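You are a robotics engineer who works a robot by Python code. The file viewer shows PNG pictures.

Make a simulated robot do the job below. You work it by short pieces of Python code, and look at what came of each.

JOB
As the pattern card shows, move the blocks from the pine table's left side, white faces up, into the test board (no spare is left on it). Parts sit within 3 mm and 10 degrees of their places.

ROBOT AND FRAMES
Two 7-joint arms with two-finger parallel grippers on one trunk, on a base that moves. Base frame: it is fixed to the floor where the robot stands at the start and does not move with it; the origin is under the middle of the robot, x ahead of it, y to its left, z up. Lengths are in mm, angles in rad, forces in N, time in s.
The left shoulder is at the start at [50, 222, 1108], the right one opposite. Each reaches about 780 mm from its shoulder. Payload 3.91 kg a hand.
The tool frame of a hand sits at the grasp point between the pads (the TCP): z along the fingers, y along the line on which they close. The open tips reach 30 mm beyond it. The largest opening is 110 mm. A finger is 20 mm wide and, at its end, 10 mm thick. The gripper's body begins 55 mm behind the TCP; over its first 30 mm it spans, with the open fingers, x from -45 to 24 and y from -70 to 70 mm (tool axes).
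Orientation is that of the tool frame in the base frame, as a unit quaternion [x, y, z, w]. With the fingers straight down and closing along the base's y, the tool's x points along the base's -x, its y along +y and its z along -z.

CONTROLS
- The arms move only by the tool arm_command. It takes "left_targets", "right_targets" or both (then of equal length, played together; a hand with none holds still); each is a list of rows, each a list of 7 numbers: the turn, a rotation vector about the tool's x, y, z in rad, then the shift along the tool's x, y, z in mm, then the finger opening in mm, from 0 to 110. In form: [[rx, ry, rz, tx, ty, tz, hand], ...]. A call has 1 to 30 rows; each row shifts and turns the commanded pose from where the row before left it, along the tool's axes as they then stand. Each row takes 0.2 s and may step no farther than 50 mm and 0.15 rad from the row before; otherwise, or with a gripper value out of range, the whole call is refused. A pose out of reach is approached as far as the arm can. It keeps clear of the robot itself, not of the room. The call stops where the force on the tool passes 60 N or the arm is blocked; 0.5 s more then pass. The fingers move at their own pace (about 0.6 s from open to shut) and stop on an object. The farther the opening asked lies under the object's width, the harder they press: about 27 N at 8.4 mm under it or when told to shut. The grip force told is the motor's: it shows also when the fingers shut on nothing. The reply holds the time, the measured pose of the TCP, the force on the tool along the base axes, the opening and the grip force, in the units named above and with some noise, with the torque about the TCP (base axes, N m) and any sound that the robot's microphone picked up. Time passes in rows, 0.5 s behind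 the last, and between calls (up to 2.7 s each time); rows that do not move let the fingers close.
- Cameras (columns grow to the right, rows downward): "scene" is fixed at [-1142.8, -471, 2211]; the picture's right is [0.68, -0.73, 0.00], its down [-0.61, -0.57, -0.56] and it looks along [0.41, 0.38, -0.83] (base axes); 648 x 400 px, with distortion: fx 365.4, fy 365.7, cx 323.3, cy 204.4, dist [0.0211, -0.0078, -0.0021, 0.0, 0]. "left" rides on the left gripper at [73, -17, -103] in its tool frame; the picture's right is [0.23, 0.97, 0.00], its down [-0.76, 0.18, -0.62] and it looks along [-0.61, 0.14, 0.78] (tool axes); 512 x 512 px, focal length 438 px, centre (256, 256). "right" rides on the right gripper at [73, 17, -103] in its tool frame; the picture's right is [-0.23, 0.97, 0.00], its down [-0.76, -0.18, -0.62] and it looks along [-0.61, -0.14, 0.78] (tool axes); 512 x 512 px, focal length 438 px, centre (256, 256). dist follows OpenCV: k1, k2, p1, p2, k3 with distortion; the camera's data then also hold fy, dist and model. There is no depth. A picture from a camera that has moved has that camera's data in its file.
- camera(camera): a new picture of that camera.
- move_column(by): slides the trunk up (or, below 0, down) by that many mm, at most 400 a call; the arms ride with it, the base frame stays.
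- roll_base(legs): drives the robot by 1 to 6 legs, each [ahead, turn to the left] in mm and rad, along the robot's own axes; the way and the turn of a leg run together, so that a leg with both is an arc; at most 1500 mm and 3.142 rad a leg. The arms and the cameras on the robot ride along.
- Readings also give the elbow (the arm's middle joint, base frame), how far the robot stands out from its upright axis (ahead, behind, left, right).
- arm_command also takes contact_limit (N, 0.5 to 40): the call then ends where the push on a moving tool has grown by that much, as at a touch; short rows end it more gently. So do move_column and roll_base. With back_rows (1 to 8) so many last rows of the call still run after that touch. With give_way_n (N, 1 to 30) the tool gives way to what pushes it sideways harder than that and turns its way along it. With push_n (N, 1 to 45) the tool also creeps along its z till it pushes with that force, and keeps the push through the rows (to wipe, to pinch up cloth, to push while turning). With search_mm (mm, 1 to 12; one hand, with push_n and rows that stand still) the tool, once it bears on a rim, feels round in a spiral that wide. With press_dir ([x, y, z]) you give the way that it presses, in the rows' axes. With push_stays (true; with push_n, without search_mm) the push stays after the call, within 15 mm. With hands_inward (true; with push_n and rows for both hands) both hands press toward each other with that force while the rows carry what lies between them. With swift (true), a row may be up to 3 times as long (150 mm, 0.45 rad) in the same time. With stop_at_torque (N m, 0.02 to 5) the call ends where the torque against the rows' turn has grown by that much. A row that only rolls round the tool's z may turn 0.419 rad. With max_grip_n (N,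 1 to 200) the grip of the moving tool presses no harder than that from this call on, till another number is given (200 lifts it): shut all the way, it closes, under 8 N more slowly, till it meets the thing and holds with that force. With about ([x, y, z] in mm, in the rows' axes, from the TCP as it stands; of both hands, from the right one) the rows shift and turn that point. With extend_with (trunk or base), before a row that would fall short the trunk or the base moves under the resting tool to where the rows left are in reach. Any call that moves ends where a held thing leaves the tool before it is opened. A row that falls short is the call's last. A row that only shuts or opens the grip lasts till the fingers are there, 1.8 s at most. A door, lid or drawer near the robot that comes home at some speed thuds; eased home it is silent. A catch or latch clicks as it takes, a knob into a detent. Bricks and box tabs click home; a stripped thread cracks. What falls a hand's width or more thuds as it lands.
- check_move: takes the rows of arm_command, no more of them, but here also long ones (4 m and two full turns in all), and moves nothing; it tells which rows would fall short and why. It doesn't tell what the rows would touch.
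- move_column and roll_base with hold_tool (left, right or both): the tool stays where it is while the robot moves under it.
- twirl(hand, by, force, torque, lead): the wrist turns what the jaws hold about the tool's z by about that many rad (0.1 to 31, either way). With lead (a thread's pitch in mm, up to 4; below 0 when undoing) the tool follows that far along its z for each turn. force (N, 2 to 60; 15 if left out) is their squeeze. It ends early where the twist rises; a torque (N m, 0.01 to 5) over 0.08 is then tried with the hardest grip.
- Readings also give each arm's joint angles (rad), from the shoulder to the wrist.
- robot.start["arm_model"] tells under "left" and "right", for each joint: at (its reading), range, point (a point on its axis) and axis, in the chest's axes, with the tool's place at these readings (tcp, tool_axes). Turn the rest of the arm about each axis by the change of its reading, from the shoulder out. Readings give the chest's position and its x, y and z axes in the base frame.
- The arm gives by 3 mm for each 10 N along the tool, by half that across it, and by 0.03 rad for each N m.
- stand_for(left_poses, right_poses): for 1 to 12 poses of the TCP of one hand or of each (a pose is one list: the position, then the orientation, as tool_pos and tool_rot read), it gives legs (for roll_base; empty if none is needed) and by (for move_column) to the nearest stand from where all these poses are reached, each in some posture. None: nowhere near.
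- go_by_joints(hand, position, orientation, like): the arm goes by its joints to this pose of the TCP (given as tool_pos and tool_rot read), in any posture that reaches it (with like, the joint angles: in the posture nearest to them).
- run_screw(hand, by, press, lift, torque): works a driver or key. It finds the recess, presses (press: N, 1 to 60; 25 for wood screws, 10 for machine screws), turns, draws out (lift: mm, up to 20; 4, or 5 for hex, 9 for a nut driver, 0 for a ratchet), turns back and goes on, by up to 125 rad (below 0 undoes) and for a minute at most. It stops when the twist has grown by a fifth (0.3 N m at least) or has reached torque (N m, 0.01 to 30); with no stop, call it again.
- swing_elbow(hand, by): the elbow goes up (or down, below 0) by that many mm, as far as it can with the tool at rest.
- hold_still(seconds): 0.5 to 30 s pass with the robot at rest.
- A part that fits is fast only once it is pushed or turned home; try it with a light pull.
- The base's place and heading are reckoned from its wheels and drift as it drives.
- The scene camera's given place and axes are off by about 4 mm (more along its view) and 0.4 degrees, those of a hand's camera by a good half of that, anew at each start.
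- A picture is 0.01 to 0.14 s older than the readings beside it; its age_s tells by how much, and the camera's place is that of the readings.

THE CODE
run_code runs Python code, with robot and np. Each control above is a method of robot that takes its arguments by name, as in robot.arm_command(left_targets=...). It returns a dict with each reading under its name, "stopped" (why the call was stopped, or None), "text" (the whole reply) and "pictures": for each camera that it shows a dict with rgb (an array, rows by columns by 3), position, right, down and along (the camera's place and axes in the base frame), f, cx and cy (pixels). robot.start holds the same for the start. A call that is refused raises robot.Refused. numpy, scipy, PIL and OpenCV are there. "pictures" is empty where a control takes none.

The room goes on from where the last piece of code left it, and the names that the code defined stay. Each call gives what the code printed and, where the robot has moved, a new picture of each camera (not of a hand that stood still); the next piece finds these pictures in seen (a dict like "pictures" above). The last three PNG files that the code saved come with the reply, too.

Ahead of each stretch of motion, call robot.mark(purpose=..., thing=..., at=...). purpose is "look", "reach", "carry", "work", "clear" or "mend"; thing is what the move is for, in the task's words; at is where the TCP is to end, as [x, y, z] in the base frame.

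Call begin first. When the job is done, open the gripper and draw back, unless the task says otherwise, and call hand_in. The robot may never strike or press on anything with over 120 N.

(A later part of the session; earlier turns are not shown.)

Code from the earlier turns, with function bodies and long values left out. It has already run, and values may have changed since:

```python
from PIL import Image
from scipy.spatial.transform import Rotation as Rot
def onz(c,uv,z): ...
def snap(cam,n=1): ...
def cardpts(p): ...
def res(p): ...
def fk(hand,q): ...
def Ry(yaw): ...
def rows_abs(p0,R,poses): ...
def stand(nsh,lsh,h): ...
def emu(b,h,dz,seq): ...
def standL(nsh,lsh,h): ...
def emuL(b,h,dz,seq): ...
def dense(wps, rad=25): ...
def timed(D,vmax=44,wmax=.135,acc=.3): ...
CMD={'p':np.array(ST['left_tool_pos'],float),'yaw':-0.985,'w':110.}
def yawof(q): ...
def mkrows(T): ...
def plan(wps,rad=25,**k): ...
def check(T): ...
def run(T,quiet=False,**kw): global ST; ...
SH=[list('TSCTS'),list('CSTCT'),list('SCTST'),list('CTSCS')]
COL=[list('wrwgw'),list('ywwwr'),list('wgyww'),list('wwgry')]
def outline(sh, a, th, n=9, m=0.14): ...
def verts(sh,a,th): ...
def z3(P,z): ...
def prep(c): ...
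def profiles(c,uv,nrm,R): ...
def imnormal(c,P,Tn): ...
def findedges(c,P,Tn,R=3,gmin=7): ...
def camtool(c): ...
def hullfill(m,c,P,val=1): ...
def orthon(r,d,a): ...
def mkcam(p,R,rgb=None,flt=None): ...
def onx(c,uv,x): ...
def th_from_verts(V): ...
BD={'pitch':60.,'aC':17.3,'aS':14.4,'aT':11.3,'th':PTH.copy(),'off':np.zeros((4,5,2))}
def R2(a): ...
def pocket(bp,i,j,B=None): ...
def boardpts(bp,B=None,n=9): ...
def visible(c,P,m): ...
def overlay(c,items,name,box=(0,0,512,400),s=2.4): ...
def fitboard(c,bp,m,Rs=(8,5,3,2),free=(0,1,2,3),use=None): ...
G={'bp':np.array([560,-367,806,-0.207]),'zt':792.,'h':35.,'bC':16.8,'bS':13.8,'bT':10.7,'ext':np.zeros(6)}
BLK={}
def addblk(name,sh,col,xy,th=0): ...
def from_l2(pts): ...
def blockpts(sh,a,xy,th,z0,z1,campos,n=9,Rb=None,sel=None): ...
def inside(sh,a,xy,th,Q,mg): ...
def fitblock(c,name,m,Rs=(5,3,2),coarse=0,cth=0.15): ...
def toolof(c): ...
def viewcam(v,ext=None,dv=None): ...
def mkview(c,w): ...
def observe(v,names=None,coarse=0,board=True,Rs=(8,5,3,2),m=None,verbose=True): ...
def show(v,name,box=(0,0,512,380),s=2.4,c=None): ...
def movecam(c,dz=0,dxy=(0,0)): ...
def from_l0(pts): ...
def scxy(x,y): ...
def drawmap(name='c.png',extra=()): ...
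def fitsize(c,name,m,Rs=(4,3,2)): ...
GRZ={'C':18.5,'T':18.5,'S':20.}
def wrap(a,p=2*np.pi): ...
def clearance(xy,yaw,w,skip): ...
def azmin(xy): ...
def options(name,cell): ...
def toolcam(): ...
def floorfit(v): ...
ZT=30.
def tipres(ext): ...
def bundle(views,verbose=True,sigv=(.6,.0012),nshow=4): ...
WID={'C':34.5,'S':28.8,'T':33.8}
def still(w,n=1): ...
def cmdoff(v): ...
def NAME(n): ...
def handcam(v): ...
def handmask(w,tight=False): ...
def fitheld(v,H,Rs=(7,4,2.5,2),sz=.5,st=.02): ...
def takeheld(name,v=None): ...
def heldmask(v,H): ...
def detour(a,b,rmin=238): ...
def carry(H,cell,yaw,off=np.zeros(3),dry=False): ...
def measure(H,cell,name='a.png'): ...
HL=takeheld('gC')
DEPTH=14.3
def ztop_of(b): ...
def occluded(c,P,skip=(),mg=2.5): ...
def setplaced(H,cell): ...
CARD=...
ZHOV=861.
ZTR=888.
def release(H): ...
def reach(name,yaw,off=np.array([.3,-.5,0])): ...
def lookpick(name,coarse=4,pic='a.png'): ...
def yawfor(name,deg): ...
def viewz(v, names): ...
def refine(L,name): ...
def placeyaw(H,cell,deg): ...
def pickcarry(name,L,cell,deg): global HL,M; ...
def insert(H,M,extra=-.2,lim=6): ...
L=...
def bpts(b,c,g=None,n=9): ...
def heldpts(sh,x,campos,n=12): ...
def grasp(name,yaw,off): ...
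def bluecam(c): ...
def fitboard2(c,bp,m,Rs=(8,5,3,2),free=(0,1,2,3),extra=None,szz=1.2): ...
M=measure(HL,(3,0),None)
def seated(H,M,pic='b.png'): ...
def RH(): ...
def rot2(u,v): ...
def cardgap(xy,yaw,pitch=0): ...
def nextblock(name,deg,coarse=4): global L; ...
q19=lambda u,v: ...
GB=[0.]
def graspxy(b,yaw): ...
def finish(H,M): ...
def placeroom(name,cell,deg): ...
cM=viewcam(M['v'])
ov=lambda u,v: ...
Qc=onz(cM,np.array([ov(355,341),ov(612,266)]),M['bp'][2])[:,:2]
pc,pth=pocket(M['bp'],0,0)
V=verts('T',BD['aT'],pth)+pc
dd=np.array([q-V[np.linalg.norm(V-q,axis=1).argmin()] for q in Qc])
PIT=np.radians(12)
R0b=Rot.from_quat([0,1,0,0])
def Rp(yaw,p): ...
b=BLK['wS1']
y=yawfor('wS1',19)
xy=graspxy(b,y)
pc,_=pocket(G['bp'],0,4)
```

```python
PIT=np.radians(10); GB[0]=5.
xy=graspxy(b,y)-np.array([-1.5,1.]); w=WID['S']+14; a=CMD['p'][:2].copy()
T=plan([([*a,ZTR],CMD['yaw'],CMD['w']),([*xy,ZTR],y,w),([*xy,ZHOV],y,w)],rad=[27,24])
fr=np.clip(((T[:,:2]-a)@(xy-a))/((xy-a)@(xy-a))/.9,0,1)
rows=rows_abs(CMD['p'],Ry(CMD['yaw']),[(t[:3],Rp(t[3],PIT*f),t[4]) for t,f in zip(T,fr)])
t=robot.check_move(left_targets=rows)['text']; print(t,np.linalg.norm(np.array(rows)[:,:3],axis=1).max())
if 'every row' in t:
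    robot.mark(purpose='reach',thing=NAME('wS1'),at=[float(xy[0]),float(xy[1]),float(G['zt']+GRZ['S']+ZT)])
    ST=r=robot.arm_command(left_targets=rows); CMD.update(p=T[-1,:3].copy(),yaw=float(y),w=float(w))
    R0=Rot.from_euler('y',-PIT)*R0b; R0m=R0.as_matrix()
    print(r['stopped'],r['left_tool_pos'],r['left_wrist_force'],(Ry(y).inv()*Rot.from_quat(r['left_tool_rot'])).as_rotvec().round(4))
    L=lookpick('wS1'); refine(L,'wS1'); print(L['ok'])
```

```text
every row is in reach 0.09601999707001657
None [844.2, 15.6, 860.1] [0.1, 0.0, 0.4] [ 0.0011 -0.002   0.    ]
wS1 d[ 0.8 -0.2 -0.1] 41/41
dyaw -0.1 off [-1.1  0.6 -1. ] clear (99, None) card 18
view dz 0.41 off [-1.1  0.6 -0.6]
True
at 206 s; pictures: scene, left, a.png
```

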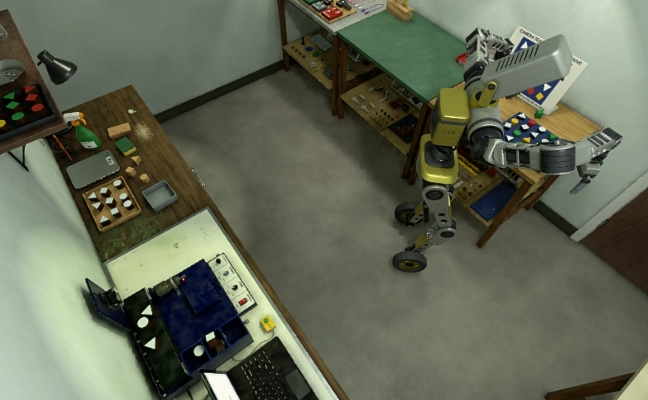

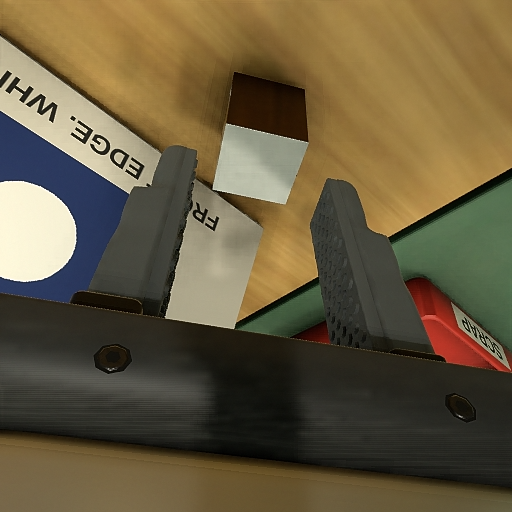

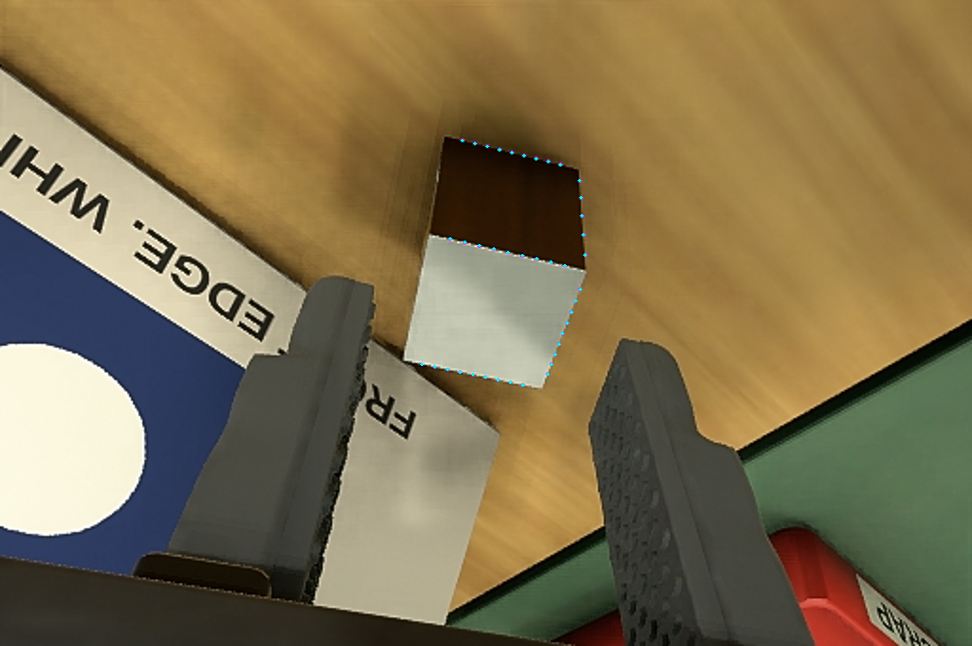

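```python
pickcarry('wS1',L,(0,4),28)
```

```text
grasp: t 208.1 stopped None w 28.0 21.6 F [-0.1, -0.7, 1.1] err [-0.9  1.8 -1.4]
in hand [  5.27  -0.05 -49.28] [-0.2 -0.  -0.3] (41, 40)
place yaw 28.1
t 212.2 rows 18 stopped None pos [618.9, -505.8, 864.3] err [-1.5  1.3 -1.5] dyaw -0.0022 tilt [0.1537 0.0834] w 28.0 21.5 F [-0.4, -0.7, 0.0] q [1.309, 0.283, -1.531, 0.644, -1.869, 1.401, -1.264] elb [509.1, -250.3, 1117.8] chest [87.9, -134.1, 1191.3]
held [  5.2   -0.04 -49.36] ang [-0.34 -0.11 -0.29] res 0.07 (41, 41) | board d [ 1.571 -0.285 -1.356 -0.   ] 52 res 0.07
need d [ 0.84 -0.78] dth 0.31 deg gap 13.11 own pocket off [-0.01  0.03] 32 axis [-0.008 -0.003] tcp-cmd [-0.42  0.81 -1.98]
at 212 s; pictures: scene, left, a.png
```

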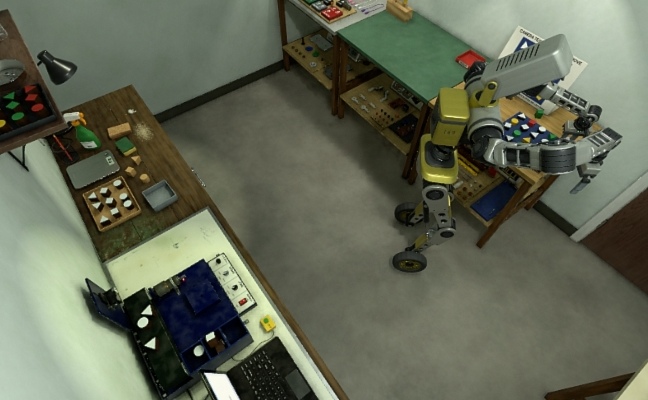

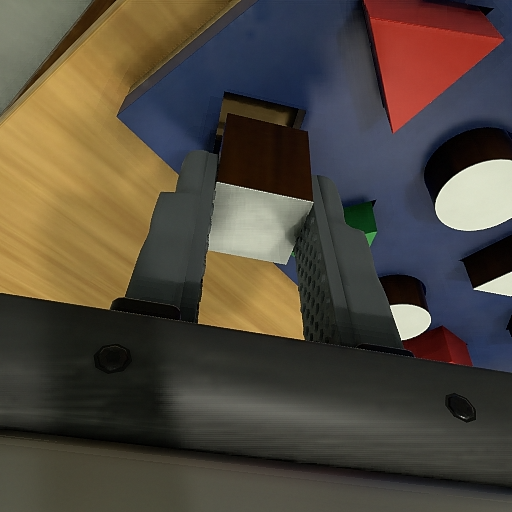

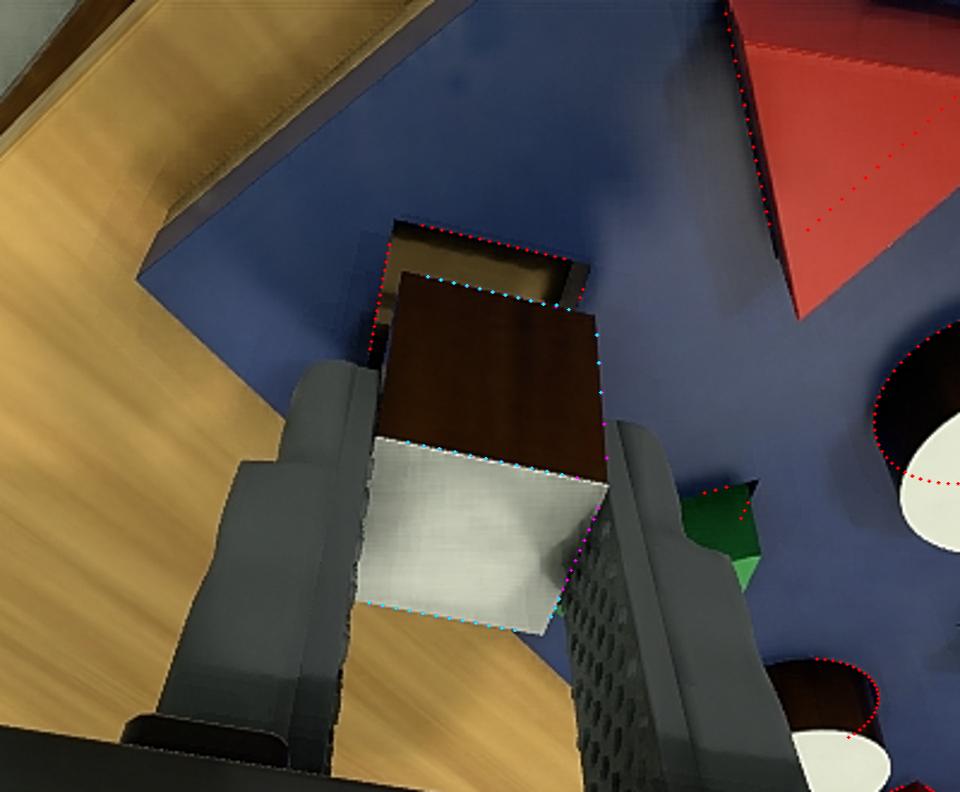

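```python
M['d']=M['d']*.8
if finish(HL,M):
    a=CMD['p'][:2].copy(); end=np.array([440,-335,1100.]); ye=np.radians(-25)
    T=plan([([*a,890],CMD['yaw'],CMD['w']),(end,ye,110)],rad=22)
    fr=np.clip((T[:,2]-885)/(end[2]-885),0,1)
    rows=rows_abs(CMD['p'],Ry(CMD['yaw']),[(t[:3],Rp(t[3],PIT*(1-f)),min(110,t[4])) for t,f in zip(T,fr)])
    t=robot.check_move(left_targets=rows)['text']; print(t,len(rows))
    if 'every row' in t:
        robot.mark(purpose='clear',thing='test board',at=end.tolist())
        ST=r=robot.arm_command(left_targets=rows); CMD.update(p=end,yaw=float(ye),w=110.); R0=R0b; R0m=R0.as_matrix(); GB[0]=0.
        print(r['stopped'],r['left_tool_pos'],r['left_width'],r['left_wrist_force'])
        vf=mkview(snap('left',3),110)
        Image.fromarray(vf['rgb']).rotate(180).crop((0,160,512,512)).resize((1280,880),Image.BICUBIC).save('a.png')
```

```text
insert: t 213.9 stopped None z 837.7 rim 852.7 floor 838.4 F [-0.2, 0.2, 0.7] w 28.0
seated: depth 13.7 off [0.22 0.04] slip px 0.16 n 25
released: w 36.7 None [0.4, -0.5, -0.5]
every row is in reach 12
None [437.4, -333.8, 1098.1] 108.0 [-1.1, -0.6, 0.3]
at 217 s; pictures: scene, left, b.png, a.png
```

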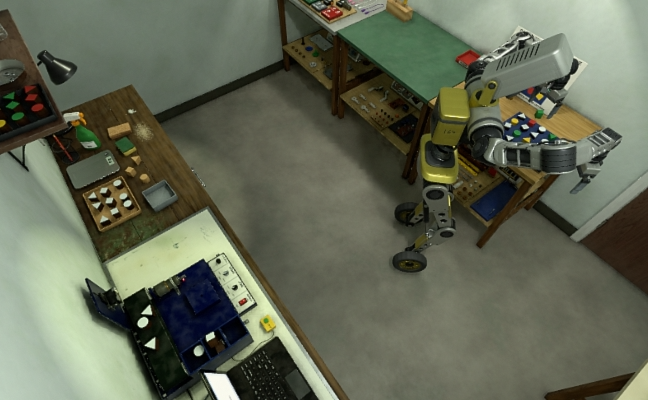

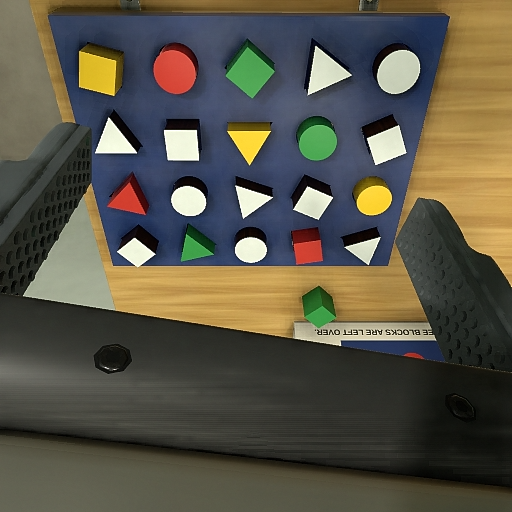

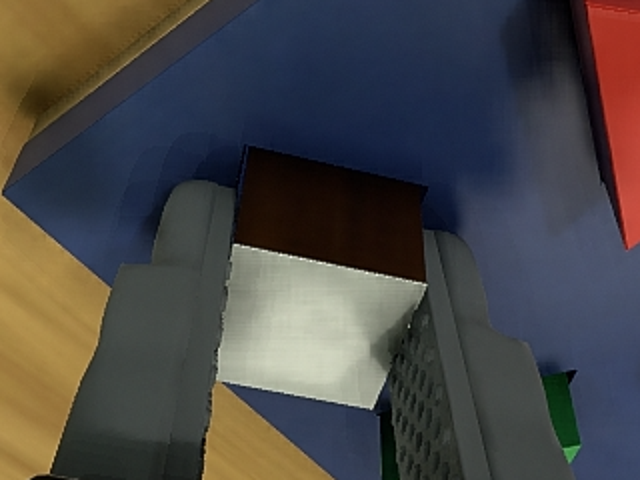

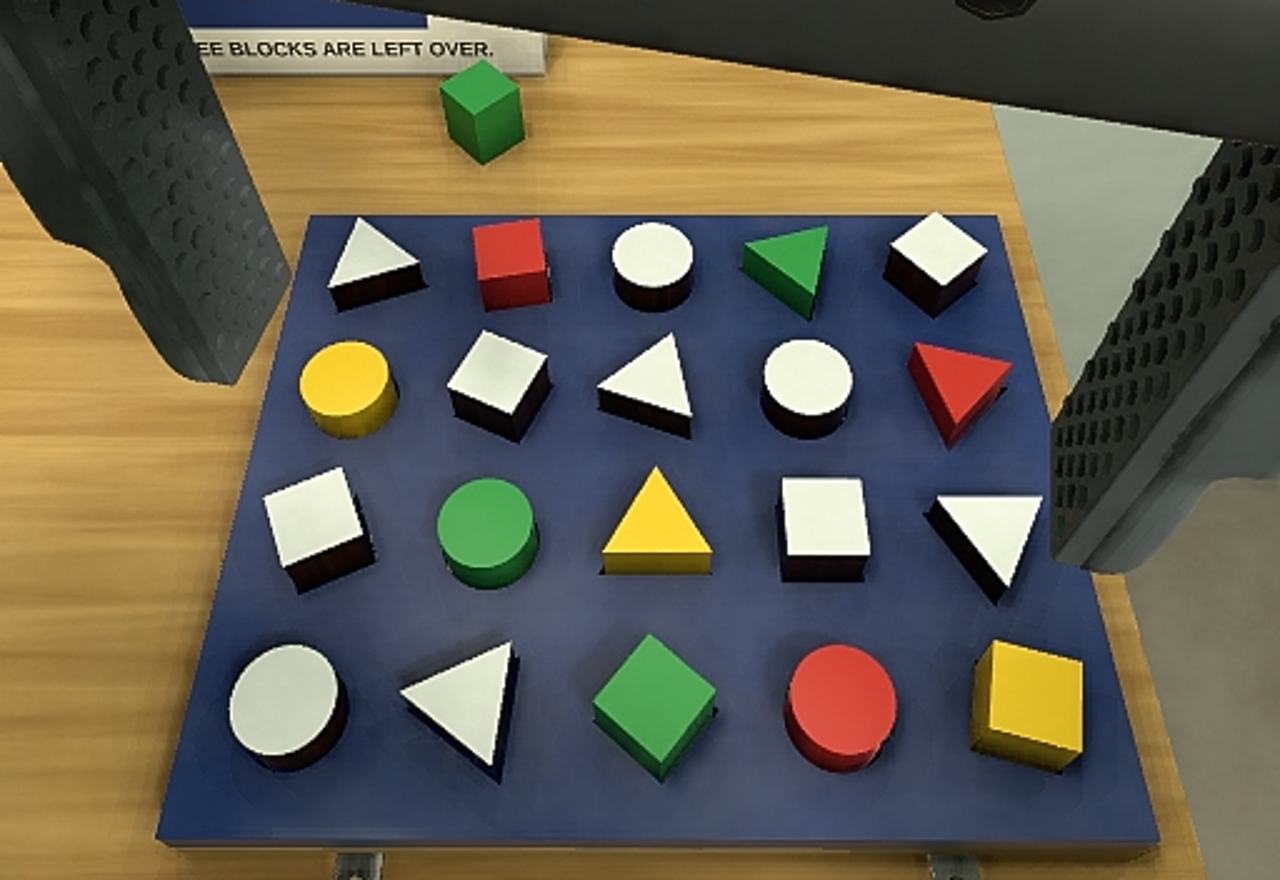

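```python
c=viewcam(vf); m=handmask(108); bp,o,f=fitboard2(c,G['bp'],m,(4,3,2)); print('board shift',(bp-G['bp']).round(3),len(f))
ZF=bp[2]-DEPTH; out=[]
for k,b_ in BLK.items():
    if b_['state']=='placed': b_['xy'],b_['th']=pocket(bp,*b_['cell'])
for k,b_ in BLK.items():
    if b_['state']!='placed': continue
    x,o,f=fitblock(c,k,m,Rs=(3,2)); i,j=b_['cell']
    out.append((b_['cell'],k,k[0]==COL[i][j] and k[1]==SH[i][j],round(float(np.linalg.norm(x[:2]-b_['xy'])),2),round(float(np.degrees(x[2]-b_['th'])),1),len(f),round(float(np.median(abs(f))),2)))
for t in sorted(out): print(t)
print('left on table',[k for k,b_ in BLK.items() if b_['state']=='table'],'gS2 moved',(fitblock(c,'gS2',m)[0][:2]-BLK['gS2']['xy']).round(1))
print('card corner now',onz(c,(511-(546/2.5-.5),511-(160+76/2.5-.5)),G['zt']).round(),'before',CARD[1].round())
```

```text
board shift [ 0.336 -0.162 -1.218  0.001] 253
((0, 0), 'wT2', True, 0.36, 0.1, 27, 0.23)
((0, 1), 'rS', True, 0.69, 0.2, 36, 0.1)
((0, 2), 'wC2', True, 0.65, 0.0, 34, 0.19)
((0, 3), 'gT', True, 0.48, 0.5, 27, 0.11)
((0, 4), 'wS1', True, 0.56, 0.2, 36, 0.24)
((1, 0), 'yC1', True, 0.59, 0.0, 33, 0.13)
((1, 1), 'wS3', True, 0.54, -0.0, 36, 0.23)
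((1, 2), 'wT3', True, 0.41, 0.1, 27, 0.25)
((1, 3), 'wC1', True, 0.68, 0.0, 34, 0.23)
((1, 4), 'rT1', True, 1.29, -0.0, 27, 0.2)
((2, 0), 'wS4', True, 0.74, 0.0, 27, 0.2)
((2, 1), 'gC', True, 0.52, 0.0, 33, 0.06)
((2, 2), 'yT', True, 0.6, 0.4, 27, 0.19)
((2, 3), 'wS2', True, 0.85, 0.0, 36, 0.26)
((2, 4), 'wT4', True, 0.91, 0.2, 25, 0.22)
((3, 0), 'wC3', True, 0.57, 0.0, 34, 0.26)
((3, 1), 'wT1', True, 0.88, -0.1, 18, 0.05)
((3, 2), 'gS1', True, 0.64, 0.1, 36, 0.03)
((3, 3), 'rC', True, 0.82, 0.0, 32, 0.13)
((3, 4), 'yS', True, 0.65, 0.5, 36, 0.12)
left on table ['gS2', 'yC2', 'rT2'] gS2 moved [-2.3  0.4]
card corner now [ 816. -359.  780.] before [ 817. -360.]
at 217 s; pictures: none, as the robot has not moved
```

Request:
hand_in()

```text
Handed in.
```

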